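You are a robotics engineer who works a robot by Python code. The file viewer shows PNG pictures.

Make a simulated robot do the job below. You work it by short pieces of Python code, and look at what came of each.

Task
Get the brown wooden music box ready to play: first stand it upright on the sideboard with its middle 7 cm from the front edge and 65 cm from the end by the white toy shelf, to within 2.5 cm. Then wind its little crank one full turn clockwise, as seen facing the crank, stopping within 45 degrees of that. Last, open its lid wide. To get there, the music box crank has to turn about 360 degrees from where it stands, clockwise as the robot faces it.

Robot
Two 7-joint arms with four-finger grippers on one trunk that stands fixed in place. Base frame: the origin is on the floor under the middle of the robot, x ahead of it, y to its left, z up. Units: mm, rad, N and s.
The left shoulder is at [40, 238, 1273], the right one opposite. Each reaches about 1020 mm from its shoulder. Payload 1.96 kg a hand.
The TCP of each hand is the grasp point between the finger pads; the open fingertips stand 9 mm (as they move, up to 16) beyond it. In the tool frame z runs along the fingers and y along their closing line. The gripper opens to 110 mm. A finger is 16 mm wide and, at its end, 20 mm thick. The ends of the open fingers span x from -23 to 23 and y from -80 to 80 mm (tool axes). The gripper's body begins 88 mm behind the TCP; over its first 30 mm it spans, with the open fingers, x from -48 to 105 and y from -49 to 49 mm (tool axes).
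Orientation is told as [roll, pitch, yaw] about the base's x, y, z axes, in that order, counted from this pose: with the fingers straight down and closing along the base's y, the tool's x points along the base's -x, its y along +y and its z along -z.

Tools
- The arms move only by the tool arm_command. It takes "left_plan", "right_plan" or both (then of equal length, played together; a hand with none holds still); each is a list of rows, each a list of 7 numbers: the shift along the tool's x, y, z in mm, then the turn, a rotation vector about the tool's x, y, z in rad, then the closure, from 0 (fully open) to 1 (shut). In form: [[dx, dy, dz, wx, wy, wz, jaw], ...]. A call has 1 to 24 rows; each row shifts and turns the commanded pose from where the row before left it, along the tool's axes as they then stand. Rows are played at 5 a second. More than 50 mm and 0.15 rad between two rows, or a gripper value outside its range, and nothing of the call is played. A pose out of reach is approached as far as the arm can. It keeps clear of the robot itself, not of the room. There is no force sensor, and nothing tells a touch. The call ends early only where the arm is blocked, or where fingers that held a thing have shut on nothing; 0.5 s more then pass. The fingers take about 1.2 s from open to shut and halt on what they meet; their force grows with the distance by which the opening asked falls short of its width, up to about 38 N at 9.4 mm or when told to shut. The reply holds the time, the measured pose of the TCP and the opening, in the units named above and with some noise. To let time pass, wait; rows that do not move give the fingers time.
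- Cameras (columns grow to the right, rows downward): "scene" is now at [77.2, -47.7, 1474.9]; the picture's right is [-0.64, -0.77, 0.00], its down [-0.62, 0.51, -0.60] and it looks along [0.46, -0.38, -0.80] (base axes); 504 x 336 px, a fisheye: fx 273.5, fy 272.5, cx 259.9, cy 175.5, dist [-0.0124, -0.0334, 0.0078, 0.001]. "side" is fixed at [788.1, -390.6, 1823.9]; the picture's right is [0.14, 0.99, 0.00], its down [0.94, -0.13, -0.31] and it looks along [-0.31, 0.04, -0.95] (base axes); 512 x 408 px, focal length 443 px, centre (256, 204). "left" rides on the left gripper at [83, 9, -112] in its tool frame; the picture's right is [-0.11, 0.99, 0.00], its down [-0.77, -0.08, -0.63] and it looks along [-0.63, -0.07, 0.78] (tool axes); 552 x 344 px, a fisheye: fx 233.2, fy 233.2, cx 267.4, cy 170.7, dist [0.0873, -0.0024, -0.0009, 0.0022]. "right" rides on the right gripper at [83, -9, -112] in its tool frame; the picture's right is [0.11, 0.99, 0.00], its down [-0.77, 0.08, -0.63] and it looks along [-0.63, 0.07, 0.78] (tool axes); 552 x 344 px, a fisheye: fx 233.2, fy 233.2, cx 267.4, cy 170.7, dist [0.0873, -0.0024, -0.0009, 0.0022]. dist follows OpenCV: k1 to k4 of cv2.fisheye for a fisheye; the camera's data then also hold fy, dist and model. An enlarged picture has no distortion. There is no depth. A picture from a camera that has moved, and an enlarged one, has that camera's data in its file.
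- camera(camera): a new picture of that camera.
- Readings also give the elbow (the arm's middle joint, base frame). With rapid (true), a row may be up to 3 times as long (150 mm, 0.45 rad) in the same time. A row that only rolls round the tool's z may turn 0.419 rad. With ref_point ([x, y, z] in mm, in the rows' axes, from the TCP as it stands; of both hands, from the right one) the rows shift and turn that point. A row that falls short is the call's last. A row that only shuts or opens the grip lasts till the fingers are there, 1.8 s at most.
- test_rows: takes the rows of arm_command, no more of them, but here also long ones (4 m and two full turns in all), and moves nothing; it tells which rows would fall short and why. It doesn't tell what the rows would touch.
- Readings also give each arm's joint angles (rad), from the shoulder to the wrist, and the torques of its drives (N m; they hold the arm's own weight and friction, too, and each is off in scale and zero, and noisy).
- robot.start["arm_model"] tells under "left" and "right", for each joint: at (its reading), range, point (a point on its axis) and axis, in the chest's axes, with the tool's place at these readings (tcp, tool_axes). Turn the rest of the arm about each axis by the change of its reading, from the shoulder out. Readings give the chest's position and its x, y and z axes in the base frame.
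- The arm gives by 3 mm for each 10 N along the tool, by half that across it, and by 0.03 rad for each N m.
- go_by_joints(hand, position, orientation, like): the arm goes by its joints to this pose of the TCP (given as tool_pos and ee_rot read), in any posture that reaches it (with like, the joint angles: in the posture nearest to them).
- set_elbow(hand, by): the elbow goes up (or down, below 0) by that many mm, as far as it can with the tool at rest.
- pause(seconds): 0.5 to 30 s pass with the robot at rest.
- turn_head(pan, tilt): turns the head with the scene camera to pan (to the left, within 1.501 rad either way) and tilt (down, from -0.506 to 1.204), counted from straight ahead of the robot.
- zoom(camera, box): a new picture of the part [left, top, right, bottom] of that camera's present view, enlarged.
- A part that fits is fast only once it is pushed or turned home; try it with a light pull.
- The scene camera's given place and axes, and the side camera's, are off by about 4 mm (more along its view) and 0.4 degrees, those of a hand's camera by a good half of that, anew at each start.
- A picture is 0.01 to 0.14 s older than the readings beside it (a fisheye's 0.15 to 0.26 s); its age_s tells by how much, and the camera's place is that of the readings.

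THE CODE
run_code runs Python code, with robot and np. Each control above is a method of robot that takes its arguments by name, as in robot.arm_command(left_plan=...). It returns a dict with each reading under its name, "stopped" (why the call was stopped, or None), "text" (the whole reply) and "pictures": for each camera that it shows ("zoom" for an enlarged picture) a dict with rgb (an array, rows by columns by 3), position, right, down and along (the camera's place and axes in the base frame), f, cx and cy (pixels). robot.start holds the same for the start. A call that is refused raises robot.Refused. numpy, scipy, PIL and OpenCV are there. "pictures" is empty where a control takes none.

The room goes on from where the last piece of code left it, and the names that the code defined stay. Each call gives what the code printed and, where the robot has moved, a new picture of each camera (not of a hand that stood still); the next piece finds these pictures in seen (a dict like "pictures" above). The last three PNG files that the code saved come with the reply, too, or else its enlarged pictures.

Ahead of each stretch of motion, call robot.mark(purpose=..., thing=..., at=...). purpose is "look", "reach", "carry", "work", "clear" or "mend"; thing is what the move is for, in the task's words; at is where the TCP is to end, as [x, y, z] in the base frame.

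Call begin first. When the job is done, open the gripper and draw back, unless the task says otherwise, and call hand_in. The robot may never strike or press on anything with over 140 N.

Request:
begin()

```text
The code runs in /workdir/runs/start0.
time_s: 0.0
left_tool_pos: [440.2, -72.9, 1237.0]
left_ee_rot: [-0.003, -0.001, -0.467]
left_width: 110.0
left_joint angles: [2.025, 0.15, -1.578, 1.812, -1.703, 1.845, -2.543]
left_joint torques: [26.99, 3.18, 11.01, -3.11, -0.01, 0.07, -0.01]
left_elbow: [438.0, 271.7, 1465.3]
right_tool_pos: [471.0, -536.1, 1258.3]
right_ee_rot: [0.001, 0.0, -0.47]
right_width: 110.2
right_joint angles: [1.871, -0.159, 1.367, 1.728, 0.457, 2.199, 1.204]
right_joint torques: [27.64, -2.35, -8.7, -3.06, -0.06, 0.17, 0.47]
right_elbow: [461.4, -201.2, 1411.2]
chest position: [0.7, -0.2, 1273.0]
chest axes: [[1.0, 0.0, 0.0], [0.0, 1.0, 0.0], [0.0, 0.0, 1.0]]
head pan, tilt: [-0.695, 0.932]
at 0 s; pictures: scene, right, left, side
```

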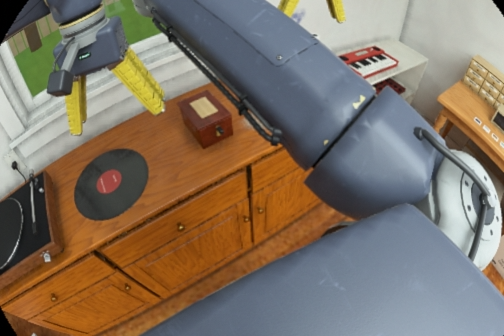

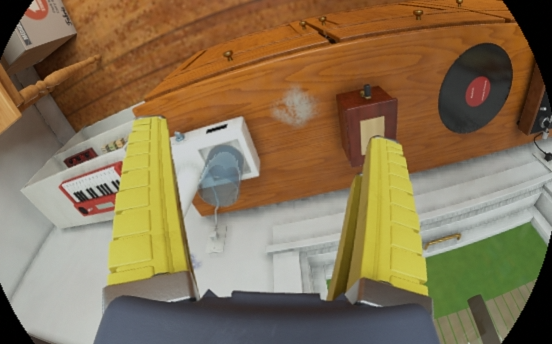

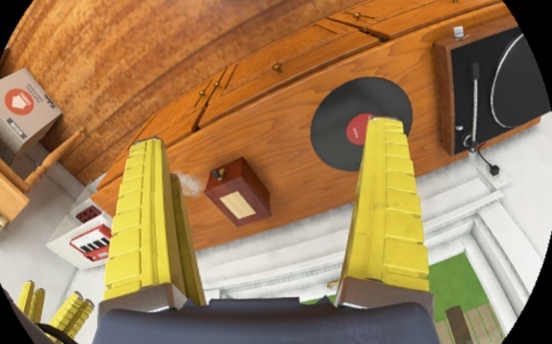

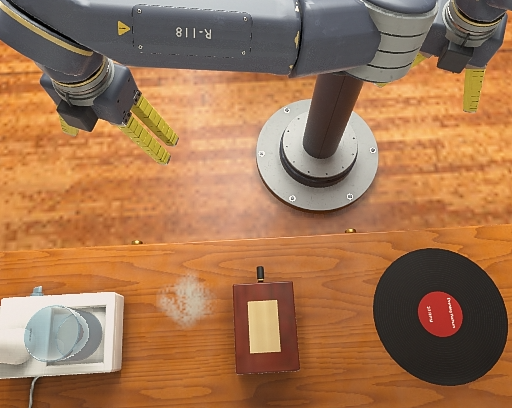

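```python
import json
from PIL import Image
print(robot.start.keys())
print(robot.start['arm_model'])
for k,v in robot.start['pictures'].items():
    print(k,{a:b for a,b in v.items() if a!='rgb'})
def Z(cam,box,name):
    r=robot.zoom(camera=cam,box=box)
    p=r['pictures']['zoom']
    Image.fromarray(p['rgb']).save(name+'.png')
    print(name,p['rgb'].shape,{a:b for a,b in p.items() if a!='rgb'})
    return p
z1=Z('side',[210,255,330,385],'z1')
z2=Z('scene',[165,80,250,160],'z2')
z3=Z('right',[320,70,420,180],'z3')
```

```text
dict_keys(['stopped', 'text', 'time_s', 'left_tool_pos', 'left_ee_rot', 'left_width', 'left_joint angles', 'left_joint torques', 'left_elbow', 'right_tool_pos', 'right_ee_rot', 'right_width', 'right_joint angles', 'right_joint torques', 'right_elbow', 'chest position', 'chest axes', 'head pan, tilt', 'pictures', 'arm_model'])
{'left': {'at': [2.02423, 0.15027, -1.57795, 1.81095, -1.70379, 1.84481, -2.5426], 'range': [[-1.15192, 2.96706], [-0.40143, 2.56563], [-2.56563, 2.56563], [0.03491, 2.51327], [-2.86234, 2.86234], [-2.86234, 2.86234], [-3.00197, 3.00197]], 'point': [[40.0, 161.1, 0.0], [40.0, 238.3, 0.0], [158.0, 258.2, 57.5], [437.9, 271.8, 193.6], [459.0, 159.4, 203.0], [440.8, -73.2, 192.3], [440.8, -73.3, 137.3]], 'axis': [[0.0, -1.0, 0.0], [-0.438, 0.0, 0.899], [-0.8888, -0.1497, -0.4331], [0.4371, 0.007, -0.8994], [0.0778, 0.9959, 0.0456], [0.7578, 0.4202, 0.4992], [0.0004, 0.0016, 1.0]], 'slides': [False, False, False, False, False, False, False], 'tcp': [440.7, -73.6, -35.5], 'tool_axes': [[-0.8933, 0.4495, -0.0003], [0.4495, 0.8933, -0.0016], [-0.0004, -0.0016, -1.0]]}, 'right': {'at': [1.87134, -0.15952, 1.36729, 1.72718, 0.45675, 2.19859, 1.20393], 'range': [[-1.15192, 2.96706], [-0.40143, 2.56563], [-2.56563, 2.56563], [0.03491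, 2.51327], [-2.86234, 2.86234], [-2.86234, 2.86234], [-3.00197, 3.00197]], 'point': [[40.0, -161.1, 0.0], [40.0, -238.3, 0.0], [165.2, -217.2, 38.8], [460.2, -200.0, 137.3], [485.0, -307.5, 169.0], [471.2, -536.4, 213.5], [471.2, -536.4, 158.5]], 'axis': [[0.0, -1.0, 0.0], [0.2961, 0.0, -0.9552], [0.943, 0.1588, 0.2924], [0.3207, -0.1995, -0.926], [-0.0593, -0.9799, 0.1906], [0.5806, -0.6428, -0.4998], [0.0002, -0.0004, -1.0]], 'slides': [False, False, False, False, False, False, False], 'tcp': [471.2, -536.5, -14.3], 'tool_axes': [[-0.8919, 0.4522, -0.0004], [0.4522, 0.8919, -0.0002], [0.0002, -0.0004, -1.0]]}}
scene {'position': array([  77.2,  -47.7, 1474.9]), 'right': array([-0.6402, -0.7682,  0.    ]), 'down': array([-0.6169,  0.5141, -0.596 ]), 'along': array([ 0.4578, -0.3815, -0.803 ]), 'f': 273.5, 'cx': 259.9, 'cy': 175.5, 'fy': 272.5, 'dist': array([-0.0124, -0.0334,  0.0078,  0.001 ]), 'model': 'fisheye', 'age_s': 0.213}
right {'position': array([ 393.1, -507.1, 1370.8]), 'right': array([ 3.551e-01,  9.348e-01, -1.000e-04]), 'down': array([ 0.7265, -0.276 ,  0.6293]), 'along': array([ 0.5883, -0.2236, -0.7772]), 'f': 233.2, 'cx': 267.4, 'cy': 170.7, 'fy': 233.2, 'dist': array([ 0.0873, -0.0024, -0.0009,  0.0022]), 'model': 'fisheye', 'age_s': 0.197}
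left {'position': array([ 369.9,  -27.5, 1350. ]), 'right': array([ 0.5426,  0.84  , -0.0021]), 'down': array([ 0.6524, -0.4199,  0.6309]), 'along': array([ 0.5291, -0.3437, -0.7758]), 'f': 233.2, 'cx': 267.4, 'cy': 170.7, 'fy': 233.2, 'dist': array([ 0.0873, -0.0024, -0.0009,  0.0022]), 'model': 'fisheye', 'age_s': 0.193}
side {'position': array([ 788.1, -390.6, 1823.9]), 'right': array([0.1389, 0.9903, 0.    ]), 'down': array([ 0.9403, -0.1319, -0.3137]), 'along': array([-0.3107,  0.0436, -0.9495]), 'f': 443.0, 'cx': 256.0, 'cy': 204.0, 'age_s': 0.074}
z1 (408, 512, 3) {'position': array([ 788.1, -390.6, 1823.9]), 'right': array([0.1389, 0.9903, 0.    ]), 'down': array([ 0.9403, -0.1319, -0.3137]), 'along': array([-0.3107,  0.0436, -0.9495]), 'f': 1390.4, 'cx': 212.1, 'cy': -160.1, 'age_s': 0.074}
z2 (504, 504, 3) {'position': array([  77.2,  -47.7, 1474.9]), 'right': array([-0.6402, -0.7682,  0.    ]), 'down': array([-0.6169,  0.5141, -0.596 ]), 'along': array([ 0.4578, -0.3815, -0.803 ]), 'f': 1465.9, 'cx': 557.1, 'cy': 575.2, 'age_s': 0.213}
z3 (552, 552, 3) {'position': array([ 393.1, -507.1, 1370.8]), 'right': array([ 3.551e-01,  9.348e-01, -1.000e-04]), 'down': array([ 0.7265, -0.276 ,  0.6293]), 'along': array([ 0.5883, -0.2236, -0.7772]), 'f': 994.0, 'cx': -222.6, 'cy': 507.6, 'age_s': 0.197}
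at 0 s; pictures: z1.png, z2.png, z3.png
```

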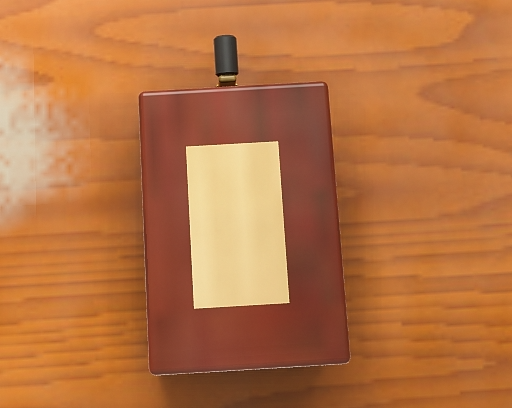

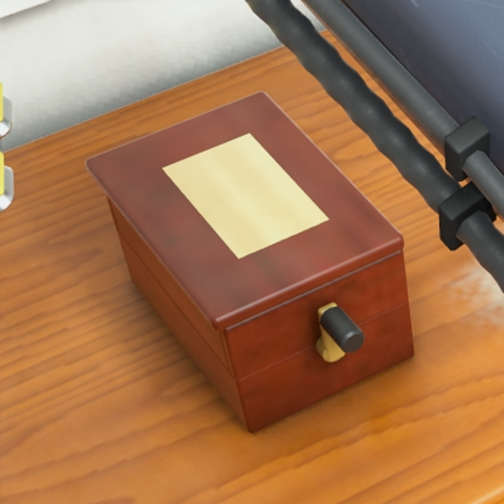

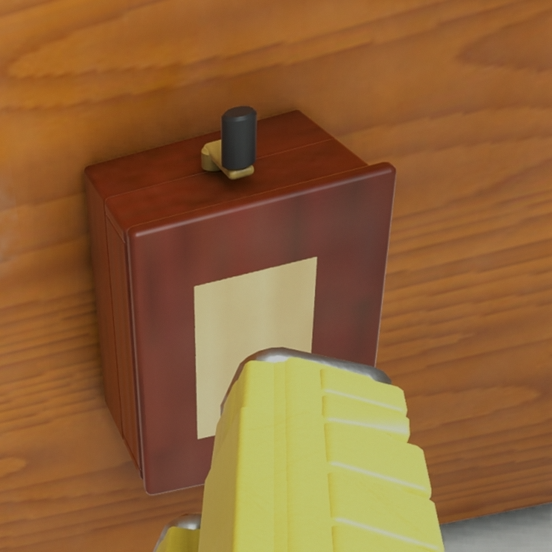

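```python
import cv2
from scipy.spatial.transform import Rotation as Rot
np.set_printoptions(precision=2,suppress=True,linewidth=150)
def ray(p,u,v):
    if p.get('model')=='fisheye':
        K=np.array([[p['f'],0,p['cx']],[0,p['fy'],p['cy']],[0,0,1]])
        xy=cv2.fisheye.undistortPoints(np.array([[[u,v]]],float),K,np.array(p['dist'],float))[0,0]
    else:
        xy=[(u-p['cx'])/p['f'],(v-p['cy'])/p['f']]
    d=xy[0]*np.array(p['right'])+xy[1]*np.array(p['down'])+np.array(p['along'])
    return np.array(p['position'],float),d/np.linalg.norm(d)
def proj(p,X):
    X=np.atleast_2d(np.array(X,float))-p['position']
    c=np.stack([X@p['right'],X@p['down'],X@p['along']],1)
    if p.get('model')=='fisheye':
        r=np.hypot(c[:,0],c[:,1]);th=np.arctan2(r,c[:,2]);k=p['dist']
        td=th*(1+k[0]*th**2+k[1]*th**4+k[2]*th**6+k[3]*th**8)
        return np.stack([p['f']*td*c[:,0]/r+p['cx'],p['fy']*td*c[:,1]/r+p['cy']],1)
    return np.stack([p['f']*c[:,0]/c[:,2]+p['cx'],p['f']*c[:,1]/c[:,2]+p['cy']],1)
def tri(*obs):
    A=np.zeros((3,3));b=np.zeros(3);rs=[]
    for p,u,v in obs:
        o,d=ray(p,u,v);M=np.eye(3)-np.outer(d,d);A+=M;b+=M@o;rs.append((o,M))
    X=np.linalg.solve(A,b)
    return X,[round(float(np.linalg.norm(M@(X-o))),1) for o,M in rs]
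def onz(p,u,v,z):
    o,d=ray(p,u,v);return o+d*(z-o[2])/d[2]
z4=Z('left',[195,145,285,235],'z4')
z5=Z('right',[100,70,280,230],'z5')
z6=Z('left',[60,130,220,280],'z6')
print('lid near right',tri((z1,140,93),(z2,403,240),(z3,131,230)))
print('lid near left',tri((z1,327,83),(z2,217,323),(z3,395,165)))
print('lid far right',tri((z1,150,375),(z2,263,92),(z3,146,493)))
print('lid far left',tri((z1,350,363),(z2,86,161)))
print('label nr',tri((z1,186,146),(z2,329,219),(z3,194,286)))
print('label nl',tri((z1,278.5,141),(z2,239,258),(z3,317,257)))
print('label fr',tri((z1,194,308),(z2,250,133),(z3,197,438)))
print('label fl',tri((z1,289,302),(z2,162,168)))
print('knob tip',tri((z1,225,37),(z2,353,342),(z3,239,113)))
```

```text
z4 (552, 552, 3) {'position': array([ 369.9,  -27.5, 1350. ]), 'right': array([ 0.54,  0.84, -0.  ]), 'down': array([ 0.65, -0.42,  0.63]), 'along': array([ 0.53, -0.34, -0.78]), 'f': 1376.3, 'cx': 446.0, 'cy': 155.7, 'age_s': 0.193}
z5 (552, 552, 3) {'position': array([ 393.1, -507.1, 1370.8]), 'right': array([ 0.36,  0.93, -0.  ]), 'down': array([ 0.73, -0.28,  0.63]), 'along': array([ 0.59, -0.22, -0.78]), 'f': 594.1, 'cx': 518.2, 'cy': 343.3, 'age_s': 0.197}
z6 (552, 552, 3) {'position': array([ 369.9,  -27.5, 1350. ]), 'right': array([ 0.54,  0.84, -0.  ]), 'down': array([ 0.65, -0.42,  0.63]), 'along': array([ 0.53, -0.34, -0.78]), 'f': 556.2, 'cx': 666.6, 'cy': 161.5, 'age_s': 0.193}
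lid near right (array([ 652.96, -415.03,  894.  ]), [4.9, 5.2, 3.6])
lid near left (array([ 663.3 , -291.61,  895.07]), [4.3, 4.0, 2.9])
lid far right (array([ 828.04, -430.56,  893.54]), [4.8, 5.5, 3.5])
lid far left (array([ 839.12, -306.6 ,  896.19]), [4.2, 4.2])
label nr (array([ 692.27, -389.55,  898.54]), [4.8, 5.0, 2.8])
label nl (array([ 697.37, -329.4 ,  898.76]), [4.6, 4.6, 2.5])
label fr (array([ 792.44, -398.08,  897.96]), [4.6, 5.0, 2.9])
label fl (array([ 798.38, -338.31,  899.68]), [4.9, 4.9])
knob tip (array([ 620.46, -353.21,  874.41]), [4.9, 4.9, 2.7])
at 0 s; pictures: z4.png, z5.png, z6.png
```

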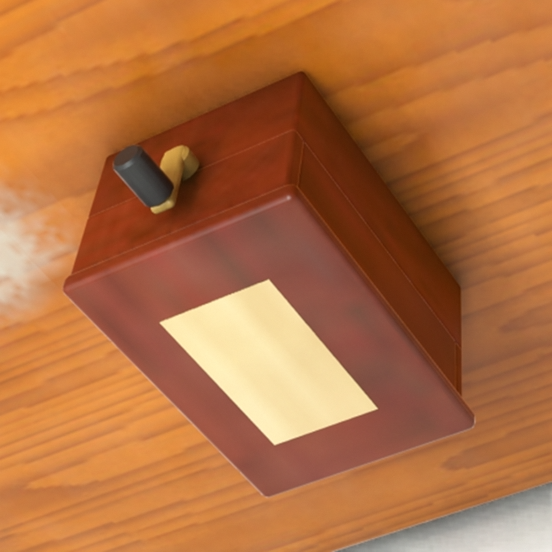

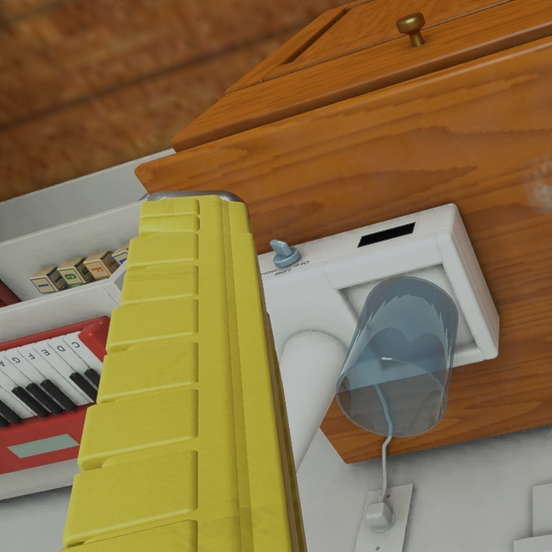

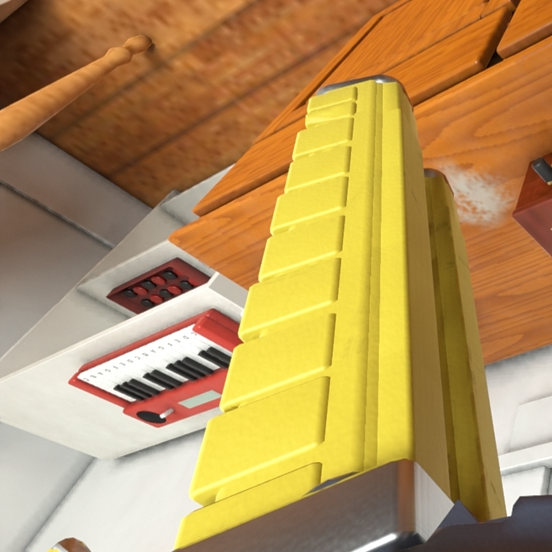

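```python
print('label nr',tri((z4,160,322),(z3,194,286)))
print('label nl',tri((z4,269,279),(z3,317,257)))
print('label fr',tri((z4,275,445),(z3,197,438)))
print('bot nl',tri((z4,303,71),(z3,298,110)),tri((z4,303,71),(z3,298,110),(z2,251,433)))
print('bot nr',tri((z4,108,157),(z3,84,168)),tri((z4,108,157),(z3,84,168),(z2,414,355)))
print('tip',tri((z4,127,157),(z3,239,113)))
print('corner',tri((z5,135,168),(z6,168,238)))
za=Z('scene',[195,105,245,155],'za')
zb=Z('right',[335,75,395,120],'zb')
zc=Z('left',[200,150,255,205],'zc')
```

```text
label nr (array([ 685.6 , -390.28,  904.23]), [0.0, 0.0])
label nl (array([ 691.05, -330.93,  904.22]), [0.1, 0.1])
label fr (array([ 784.11, -398.9 ,  904.46]), [0.6, 0.6])
bot nl (array([ 660.09, -299.45,  803.26]), [0.2, 0.2]) (array([ 662.04, -296.82,  802.21]), [3.3, 2.5, 5.4])
bot nr (array([ 650.09, -416.14,  803.07]), [0.3, 0.3]) (array([ 651.88, -413.76,  802.43]), [3.2, 2.4, 5.3])
tip (array([ 614.98, -354.24,  880.23]), [0.1, 0.1])
corner (array([ 476.88, -946.19,  803.33]), [1.6, 1.6])
za (504, 504, 3) {'position': array([  77.2,  -47.7, 1474.9]), 'right': array([-0.64, -0.77,  0.  ]), 'down': array([-0.62,  0.51, -0.6 ]), 'along': array([ 0.46, -0.38, -0.8 ]), 'f': 1880.2, 'cx': 536.2, 'cy': 576.8, 'age_s': 0.213}
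zb (552, 552, 3) {'position': array([ 393.1, -507.1, 1370.8]), 'right': array([ 0.36,  0.93, -0.  ]), 'down': array([ 0.73, -0.28,  0.63]), 'along': array([ 0.59, -0.22, -0.78]), 'f': 1721.4, 'cx': -515.6, 'cy': 869.2, 'age_s': 0.197}
zc (552, 552, 3) {'position': array([ 369.9,  -27.5, 1350. ]), 'right': array([ 0.54,  0.84, -0.  ]), 'down': array([ 0.65, -0.42,  0.63]), 'along': array([ 0.53, -0.34, -0.78]), 'f': 2059.2, 'cx': 636.2, 'cy': 213.9, 'age_s': 0.193}
at 0 s; pictures: za.png, zb.png, zc.png
```

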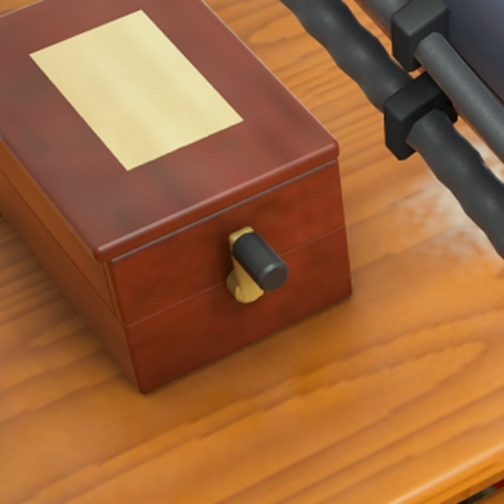

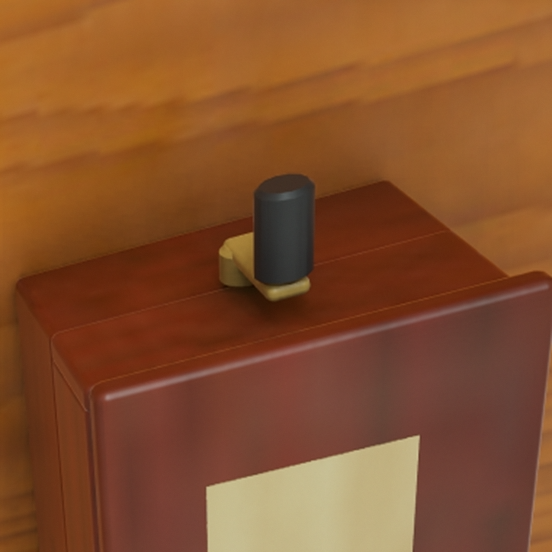

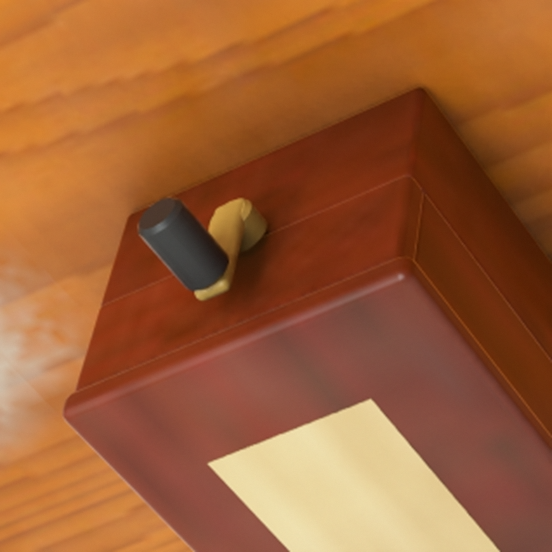

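```python
S=robot.start['pictures']
e1=Z('side',[0,200,256,408],'e1')
e2=Z('side',[256,200,512,408],'e2')
e3=Z('right',[220,0,480,200],'e3')
```

```text
e1 (408, 512, 3) {'position': array([ 788.1, -390.6, 1823.9]), 'right': array([0.14, 0.99, 0.  ]), 'down': array([ 0.94, -0.13, -0.31]), 'along': array([-0.31,  0.04, -0.95]), 'f': 869.0, 'cx': 502.2, 'cy': 7.8, 'age_s': 0.074}
e2 (408, 512, 3) {'position': array([ 788.1, -390.6, 1823.9]), 'right': array([0.14, 0.99, 0.  ]), 'down': array([ 0.94, -0.13, -0.31]), 'along': array([-0.31,  0.04, -0.95]), 'f': 869.0, 'cx': 9.8, 'cy': 7.8, 'age_s': 0.074}
e3 (552, 552, 3) {'position': array([ 393.1, -507.1, 1370.8]), 'right': array([ 0.36,  0.93, -0.  ]), 'down': array([ 0.73, -0.28,  0.63]), 'along': array([ 0.59, -0.22, -0.78]), 'f': 335.7, 'cx': 79.6, 'cy': 438.5, 'age_s': 0.197}
at 0 s; pictures: e1.png, e2.png, e3.png
```

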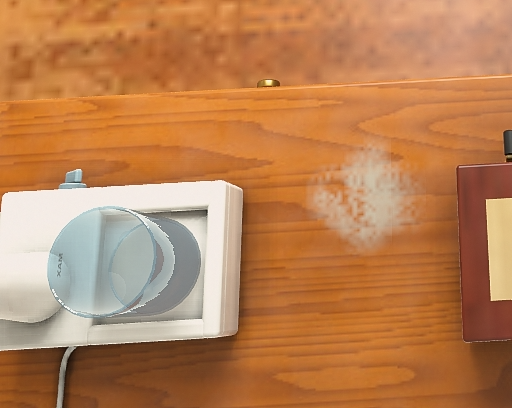

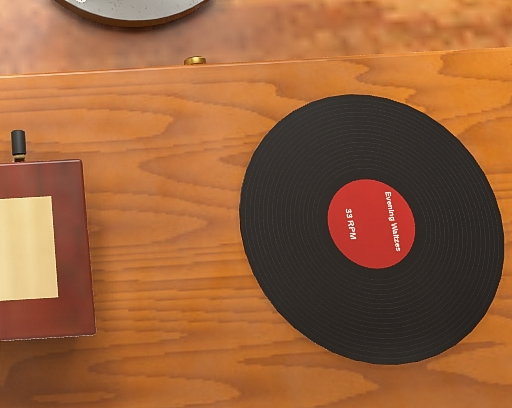

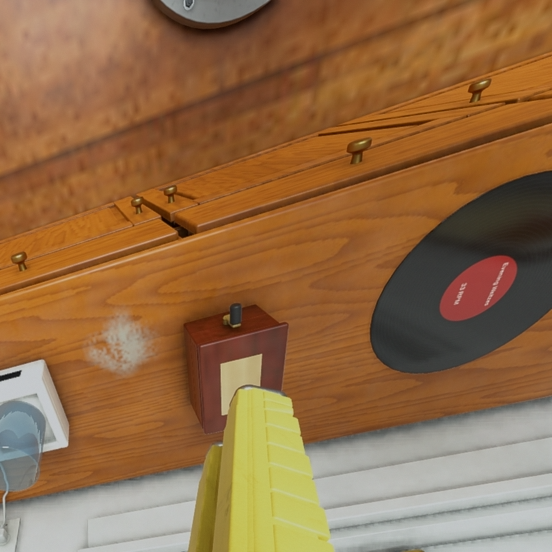

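```python
zt=802
for nm,p,pts in [('e1',e1,[(0,100),(256,88),(511,75)]),('e2',e2,[(0,75),(511,47)]),('e3',e3,[(0,294),(190,236),(551,124)]),('z5',z5,[(135,168),(180,152),(551,34),(150,192),(322,427),(346,463),(551,424)]),('z6',z6,[(168,238),(245,288),(551,42)])]:
    print(nm,[onz(p,u,v,zt)[:2] for u,v in pts])
print('record',[onz(e2,u,v,zt)[:2] for u,v in [(371,224),(239,210),(355,95),(503,245),(390,364)]])
print('record',[onz(e3,u,v,zt)[:2] for u,v in [(478,288),(370,335)]])
print('blender',[onz(e1,u,v,zt)[:2] for u,v in [(243,188),(238,333)]], [onz(z5,u,v,zt)[:2] for u,v in [(455,204),(500,315)]])
print('dust',[onz(e1,u,v,zt)[:2] for u,v in [(365,197),(310,197),(420,197),(370,145)]])
print('blender top',tri((e1,102,262),(z5,393,397)))
print('drawer knob',tri((e1,268,82),(z5,411,21)),tri((e2,195,60),(e3,359,144)))
zd=Z('right',[120,85,170,130],'zd')
ze=Z('right',[170,180,240,235],'ze')
zf=Z('left',[80,170,130,220],'zf')
```

```text
e1 [array([ 485.3 , -954.89]), array([ 513.14, -650.8 ]), array([ 539.82, -345.02])]
e2 [array([ 536.7 , -367.27]), array([588.55, 255.01])]
e3 [array([ 496.97, -684.27]), array([ 524.3 , -384.03]), array([562.18,  53.69])]
z5 [array([ 478.7 , -947.29]), array([ 481.47, -894.25]), array([ 511.34, -521.67]), array([ 504.27, -951.67]), array([ 866.79, -978.99]), array([ 945.61, -988.25]), array([ 974.12, -679.35])]
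z6 [array([ 475.51, -948.19]), array([ 601.18, -962.31]), array([ 536.04, -285.02])]
record [array([769.18,  29.48]), array([ 732.86, -116.66]), array([620.21,  50.83]), array([812.58, 171.76]), array([916.53,  10.17])]
record [array([760.34,  34.9 ]), array([ 786.33, -114.66])]
blender [array([ 629.82, -671.75]), array([ 787.1, -684.5])] [array([ 626.95, -666.  ]), array([ 775.61, -675.58])]
dust [array([ 659.68, -532.64]), array([ 650.85, -595.57]), array([ 668.5 , -469.71]), array([ 600.53, -521.41])]
blender top (array([ 708.07, -752.81,  979.64]), [3.3, 3.3])
drawer knob (array([ 473.94, -661.43,  678.77]), [4.2, 4.2]) (array([521.89, -98.01, 683.98]), [2.6, 2.6])
zd (552, 552, 3) {'position': array([ 393.1, -507.1, 1370.8]), 'right': array([ 0.36,  0.93, -0.  ]), 'down': array([ 0.73, -0.28,  0.63]), 'along': array([ 0.59, -0.22, -0.78]), 'f': 1901.3, 'cx': 1388.5, 'cy': 854.3, 'age_s': 0.197}
ze (552, 552, 3) {'position': array([ 393.1, -507.1, 1370.8]), 'right': array([ 0.36,  0.93, -0.  ]), 'down': array([ 0.73, -0.28,  0.63]), 'along': array([ 0.59, -0.22, -0.78]), 'f': 1684.3, 'cx': 750.3, 'cy': -5.3, 'age_s': 0.197}
zf (552, 552, 3) {'position': array([ 369.9,  -27.5, 1350. ]), 'right': array([ 0.54,  0.84, -0.  ]), 'down': array([ 0.65, -0.42,  0.63]), 'along': array([ 0.53, -0.34, -0.78]), 'f': 1679.0, 'cx': 1634.6, 'cy': 63.9, 'age_s': 0.193}
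at 0 s; pictures: zd.png, ze.png, zf.png
```

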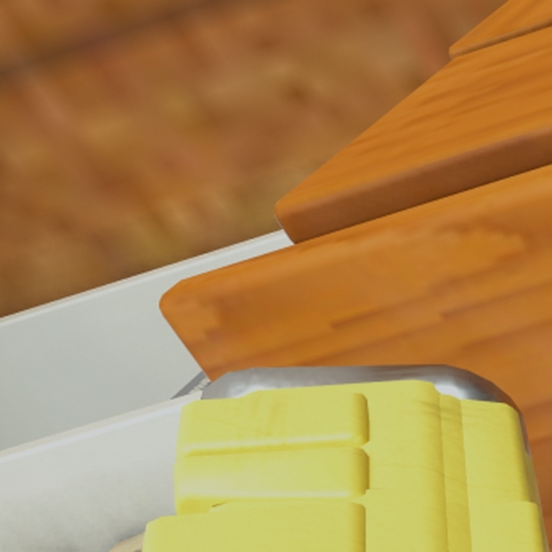

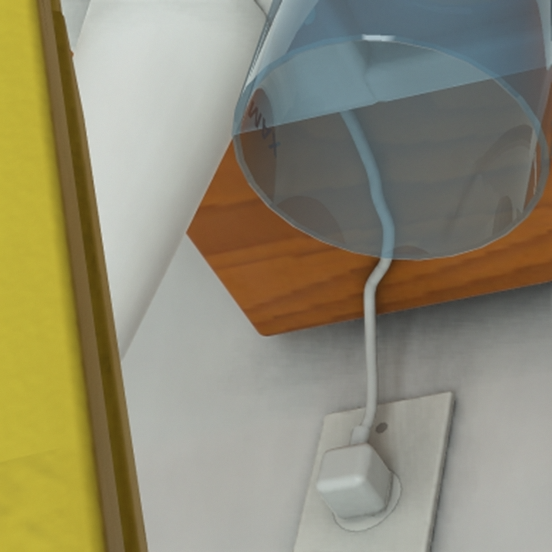

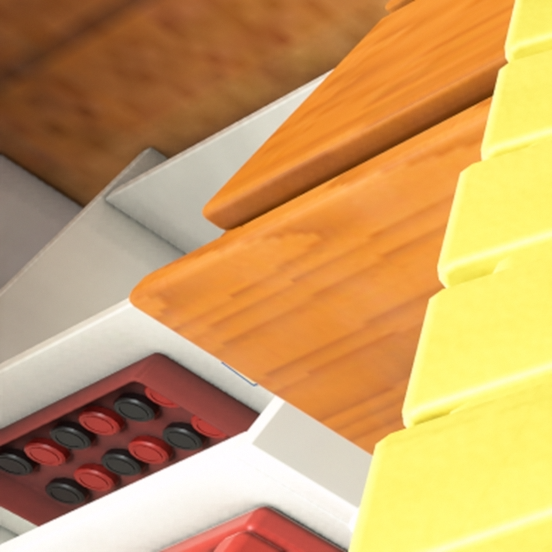

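```python
g1=Z('side',[30,50,190,180],'g1')
g2=Z('scene',[40,10,180,150],'g2')
g3=Z('scene',[110,55,175,120],'g3')
AM=robot.start['arm_model']
CH=np.array([0.0,0,1273.0])
def fk(h,q,pts=False):
    m=AM[h];R=np.eye(3);t=np.zeros(3);P=[];A=[]
    for i in range(7):
        a=np.array(m['axis'][i]);a=a/np.linalg.norm(a);p=np.array(m['point'][i])
        P.append(R@p+t+CH);A.append(R@a)
        Ri=Rot.from_rotvec(a*(q[i]-m['at'][i])).as_matrix()
        t=R@(p-Ri@p)+t;R=R@Ri
    T=R@np.array(m['tcp'])+t+CH;RR=R@np.array(m['tool_axes']).T
    return (T,RR,np.array(P),np.array(A)) if pts else (T,RR)
R0=np.diag([-1.,1,-1])
def rpy2R(r): return Rot.from_euler('xyz',r).as_matrix()@R0
def R2rpy(R): return Rot.from_matrix(R@R0.T).as_euler('xyz')
for h in ['left','right']:
    print(fk(h,robot.start[h+'_joint angles']),rpy2R(robot.start[h+'_ee_rot']))
    for q4 in [0.035,0.2,0.4,0.6,0.8,1.0]:
        T,RR,P,A=fk(h,[0,0,0,q4,0,0,0],True);print(q4,np.linalg.norm(P[5]-P[1]),end='; ')
    print(fk(h,[0]*7,True))
```

```text
g1 (408, 512, 3) {'position': array([ 788.1, -390.6, 1823.9]), 'right': array([0.14, 0.99, 0.  ]), 'down': array([ 0.94, -0.13, -0.31]), 'along': array([-0.31,  0.04, -0.95]), 'f': 1390.4, 'cx': 714.2, 'cy': 483.3, 'age_s': 0.074}
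g2 (504, 504, 3) {'position': array([  77.2,  -47.7, 1474.9]), 'right': array([-0.64, -0.77,  0.  ]), 'down': array([-0.62,  0.51, -0.6 ]), 'along': array([ 0.46, -0.38, -0.8 ]), 'f': 459.5, 'cx': 642.6, 'cy': 516.9, 'age_s': 0.213}
g3 (504, 504, 3) {'position': array([  77.2,  -47.7, 1474.9]), 'right': array([-0.64, -0.77,  0.  ]), 'down': array([-0.62,  0.51, -0.6 ]), 'along': array([ 0.46, -0.38, -0.8 ]), 'f': 1447.3, 'cx': 975.8, 'cy': 800.6, 'age_s': 0.213}
(array([ 440.13,  -73.53, 1237.6 ]), array([[-0.89,  0.45, -0.  ],
       [ 0.45,  0.89, -0.  ],
       [ 0.  , -0.  , -1.  ]])) [[-0.89  0.45 -0.  ]
 [ 0.45  0.89 -0.  ]
 [-0.   -0.   -1.  ]]
0.035 786.9994802901932; 0.2 788.7002059755426; 0.4 783.683572804569; 0.6 770.9629131463927; 0.8 750.6717260199077; 1.0 723.0238877953797; (array([ 40.13, 238.3 , 259.24]), array([[-1., -0.,  0.],
       [-0.,  1., -0.],
       [-0., -0., -1.]]), array([[  40.  ,  161.1 , 1273.  ],
       [  40.  ,  238.3 , 1273.  ],
       [  40.  ,  238.32, 1140.24],
       [  73.14,  238.3 ,  830.47],
       [  40.06,  238.32,  720.6 ],
       [  40.12,  238.36,  487.04],
       [  40.11,  238.35,  432.04]]), array([[ 0.  , -1.  ,  0.  ],
       [ 1.  ,  0.  , -0.  ],
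       [ 0.  ,  0.  ,  1.  ],
       [ 0.  , -1.  , -0.  ],
       [-0.  ,  0.  ,  1.  ],
       [ 0.  , -0.87,  0.5 ],
       [-0.  ,  0.  ,  1.  ]]))
(array([ 470.91, -536.67, 1258.52]), array([[-0.89,  0.45,  0.  ],
       [ 0.45,  0.89, -0.  ],
       [-0.  ,  0.  , -1.  ]])) [[-0.89  0.45  0.  ]
 [ 0.45  0.89  0.  ]
 [-0.    0.   -1.  ]]
0.035 787.0278572281595; 0.2 788.7309468214116; 0.4 783.7166014334493; 0.6 770.9975678840834; 0.8 750.7073110216497; 1.0 723.0596675278481; (array([  40.06, -238.42,  259.21]), array([[-1., -0.,  0.],
       [-0.,  1., -0.],
       [-0.,  0., -1.]]), array([[  40.  , -161.1 , 1273.  ],
       [  40.  , -238.3 , 1273.  ],
       [  40.  , -238.29, 1140.24],
       [  73.12, -238.27,  830.52],
       [  40.03, -238.33,  720.61],
       [  40.05, -238.39,  487.01],
       [  40.06, -238.37,  432.01]]), array([[ 0.  , -1.  ,  0.  ],
       [-1.  ,  0.  , -0.  ],
       [ 0.  , -0.  , -1.  ],
       [-0.  , -1.  ,  0.  ],
       [ 0.  , -0.  , -1.  ],
       [ 0.  , -0.87, -0.5 ],
       [ 0.  , -0.  , -1.  ]]))
at 0 s; pictures: g1.png, g2.png, g3.png
```

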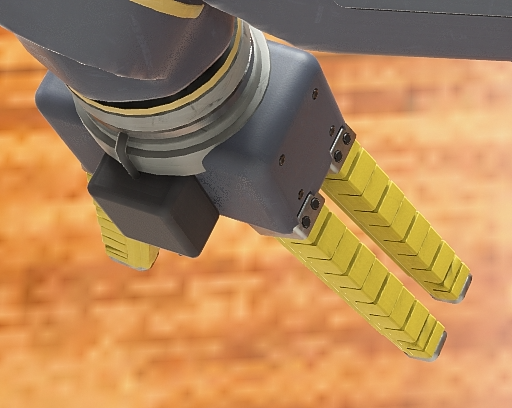

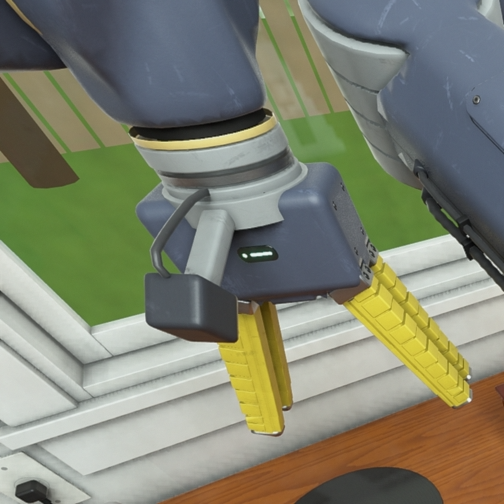

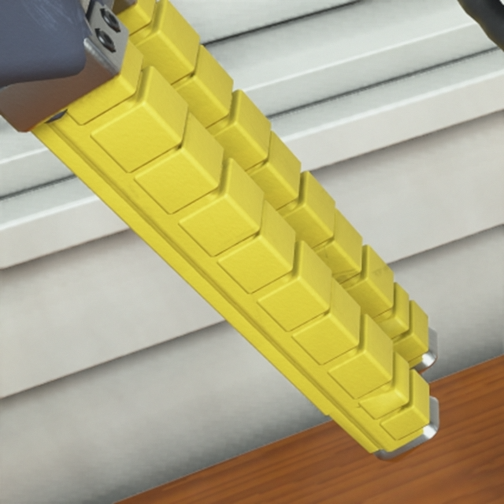

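```python
from scipy.optimize import least_squares
def corr(p,c):
    # correction in camera's own axes: c[:3] shift, c[3:] rotvec
    B=np.array([p['right'],p['down'],p['along']]).T
    B2=B@Rot.from_rotvec(c[3:]).as_matrix()
    q=dict(p);q['position']=p['position']+B@c[:3];q['right'],q['down'],q['along']=B2.T
    return q
OBS={ # name: [(cam,pic,u,v)]
'lab_nr':[('side',z1,186,146),('scene',z2,329,219),('right',z3,194,286),('left',z4,160,322)],
'lab_nl':[('side',z1,278.5,141),('scene',z2,239,258),('right',z3,317,257),('left',z4,269,279)],
'lab_fr':[('side',z1,194,308),('scene',z2,250,133),('right',z3,197,438),('left',z4,275,445)],
'lab_fl':[('side',z1,289,302),('scene',z2,162,168),('left',z4,378,408)],
'bot_nl':[('scene',za,142,393),('right',zb,386,180),('left',zc,421,87)],
'bot_nr':[('scene',za,352,294),('right',zb,16,280),('left',zc,131,215)],
'tip':[('side',z1,225,37),('scene',za,274,276),('right',zb,284,184),('left',zc,158,216)],
'corner':[('right',zd,160,305),('left',zf,130,300)],
'dcorner':[('right',zd,276,206),('left',zf,203,212)],
'rec':[('side',e2,371,224),('right',e3,478,289),('left',S['left'],362,129),('scene',S['scene'],109,181)],
'k1':[('side',e1,268,83),('right',z5,411,21)],
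'k2':[('side',e2,195,61),('right',e3,359,144),('scene',S['scene'],181.5,227),('left',S['left'],277,66)],
'seam_nl':[('scene',za,126,327),('right',zb,445,230),('left',zc,412,175)],
'seam_nr':[('scene',za,344,225),('right',zb,51,337),('left',zc,102,305)],
}
cams=['side','scene','right','left']
sig={'side':[4,4,6]+[0.007]*3,'scene':[4,4,6]+[0.007]*3,'right':[2.2,2.2,3]+[0.004]*3,'left':[2.2,2.2,3]+[0.004]*3}
def BA(OBS):
    names=list(OBS)
    X0=np.array([tri(*[(p,u,v) for c,p,u,v in OBS[n]])[0] for n in names])
    def res(x):
        C={c:x[6*i:6*i+6]*sig[c] for i,c in enumerate(cams)};X=x[24:].reshape(-1,3);r=[x[:24]]
        for n,Xi in zip(names,X):
            for c,p,u,v in OBS[n]:
                s=1.0 if n.startswith('lab') else 2.0
                r.append((proj(corr(p,C[c]),Xi)[0]-[u,v])/s)
        return np.concatenate(r)
    o=least_squares(res,np.r_[np.zeros(24),X0.ravel()],loss='soft_l1')
    C={c:o.x[6*i:6*i+6]*sig[c] for i,c in enumerate(cams)}
    return C,dict(zip(names,o.x[24:].reshape(-1,3))),o
CC,PX,o=BA(OBS)
for c in cams: print(c,CC[c][:3],np.degrees(CC[c][3:]))
for n in PX: print(n,PX[n])
print(np.abs(o.fun).max())
cz=lambda c,p: corr(p,CC[c])
zt=(PX['bot_nl'][2]+PX['bot_nr'][2])/2-0.5
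E=np.array([onz(cz('side',p),u,v,zt) for p,u,v in [(e1,0,100),(e1,256,88),(e1,511,75),(e2,0,75),(e2,511,47)]]);print(zt,E)
print([onz(cz('right',p),u,v,zt) for p,u,v in [(zd,160,305),(zd,206,372),(ze,188,235),(ze,262,335)]])
print([onz(cz('left',p),u,v,zt) for p,u,v in [(zf,130,300),(zf,371,453)]])
```

```text
side [ 0.05 -0.78  1.41] [ 0.17  0.22 -0.03]
scene [ 2.15 -0.08 -0.09] [-0.01  0.32 -0.01]
right [-0.11  0.37 -0.79] [-0.08 -0.06  0.09]
left [ 0.83 -0.08  1.05] [ 0.03  0.13 -0.11]
lab_nr [ 688.72 -390.01  901.38]
lab_nl [ 693.89 -330.23  901.53]
lab_fr [ 788.32 -398.74  901.17]
lab_fl [ 793.2  -338.73  901.37]
bot_nl [ 662.48 -298.72  800.67]
bot_nr [ 652.83 -415.84  799.58]
tip [ 617.02 -353.67  878.03]
corner [ 481.92 -955.67  797.27]
dcorner [ 474.87 -925.16  759.66]
rec [765.    34.96 801.61]
k1 [ 473.41 -657.43  684.49]
k2 [522.08 -95.65 685.18]
seam_nl [ 663.76 -298.9   845.05]
seam_nr [ 653.11 -416.17  846.22]
0.875917697537318
799.6268511573676 [[ 481.48 -950.    799.63]
 [ 509.19 -646.34  799.63]
 [ 535.81 -340.27  799.63]
 [ 532.69 -362.56  799.63]
 [ 584.58  262.47  799.63]]
[array([ 481.71, -953.84,  799.63]), array([ 504.7 , -956.6 ,  799.63]), array([ 870.61, -987.48,  799.63]), array([ 949.93, -993.52,  799.63])]
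[array([ 481.3 , -951.77,  799.63]), array([ 611.14, -963.67,  799.63])]
at 0 s; pictures: none, as the robot has not moved
```

```python
yaw=np.radians(-4.87)
RS=Rot.from_euler('z',yaw).as_matrix();OS=np.array([481.5,-953.5,800.0])
W=lambda s: OS+RS@np.array(s,float)
Sx=lambda w: RS.T@(np.array(w,float)-OS)
def onpl(p,u,v,ax,val):
    o,d=ray(p,u,v);o=Sx(o);d=RS.T@d;return o+d*(val-o[ax])/d[ax]
for n in PX: print(n,Sx(PX[n]))
def boxlines(lo,hi):
    L=[]
    import itertools
    c=[np.array(x,float) for x in itertools.product(*zip(lo,hi))]
    for i in range(8):
        for j in range(i+1,8):
            if (c[i]!=c[j]).sum()==1: L.append((c[i],c[j]))
    return L
def circ(u,v,z,r,n=24):
    P=[np.array([u,v+r*np.cos(a),z+r*np.sin(a)]) for a in np.linspace(0,2*np.pi,n+1)]
    return list(zip(P[:-1],P[1:]))
def overlay(p,lines,name,sc=2,col=(0,255,0)):
    im=cv2.resize(p['rgb'],None,fx=sc,fy=sc,interpolation=cv2.INTER_CUBIC).copy()
    for a,b in lines:
        q=proj(p,[W(a+(b-a)*t) for t in np.linspace(0,1,8)])
        cv2.polylines(im,[np.round(((q+0.5)*sc-0.5)*16).astype(np.int32)],False,col,1,cv2.LINE_AA,4)
    Image.fromarray(im).save(name+'.png')
def model(uc,vc):
    return boxlines([uc-83.5,vc-59,0],[uc+83.5,vc+59,91])+boxlines([uc-86.5,vc-59,92],[uc+86.5,vc+68,101])+circ(uc-124.5,vc,78,8)+circ(uc-96,vc,78,8)+circ(uc-83.5,vc,46,8)+circ(uc-94,vc,46,8)
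overlay(cz('scene',z2),model(208.6,609),'o1');overlay(cz('right',zb),model(208.6,609),'o2');overlay(cz('left',z4),model(208.6,609),'o3')
```

```text
lab_nr [158.63 579.05 101.38]
lab_nl [158.71 639.05 101.53]
lab_fr [258.62 578.8  101.17]
lab_fl [258.39 639.01 101.37]
bot_nl [124.74 667.78   0.67]
bot_nr [125.07 550.27  -0.42]
tip [ 84.11 609.17  78.03]
corner [ 0.6  -2.13 -2.73]
dcorner [ -9.01  27.68 -40.34]
rec [ 198.56 1008.96    1.61]
k1 [ -33.2   294.31 -115.51]
k2 [ -32.39  858.2  -114.82]
seam_nl [126.03 667.71  45.05]
seam_nr [125.38 549.96  46.22]
at 0 s; pictures: o1.png, o2.png, o3.png
```

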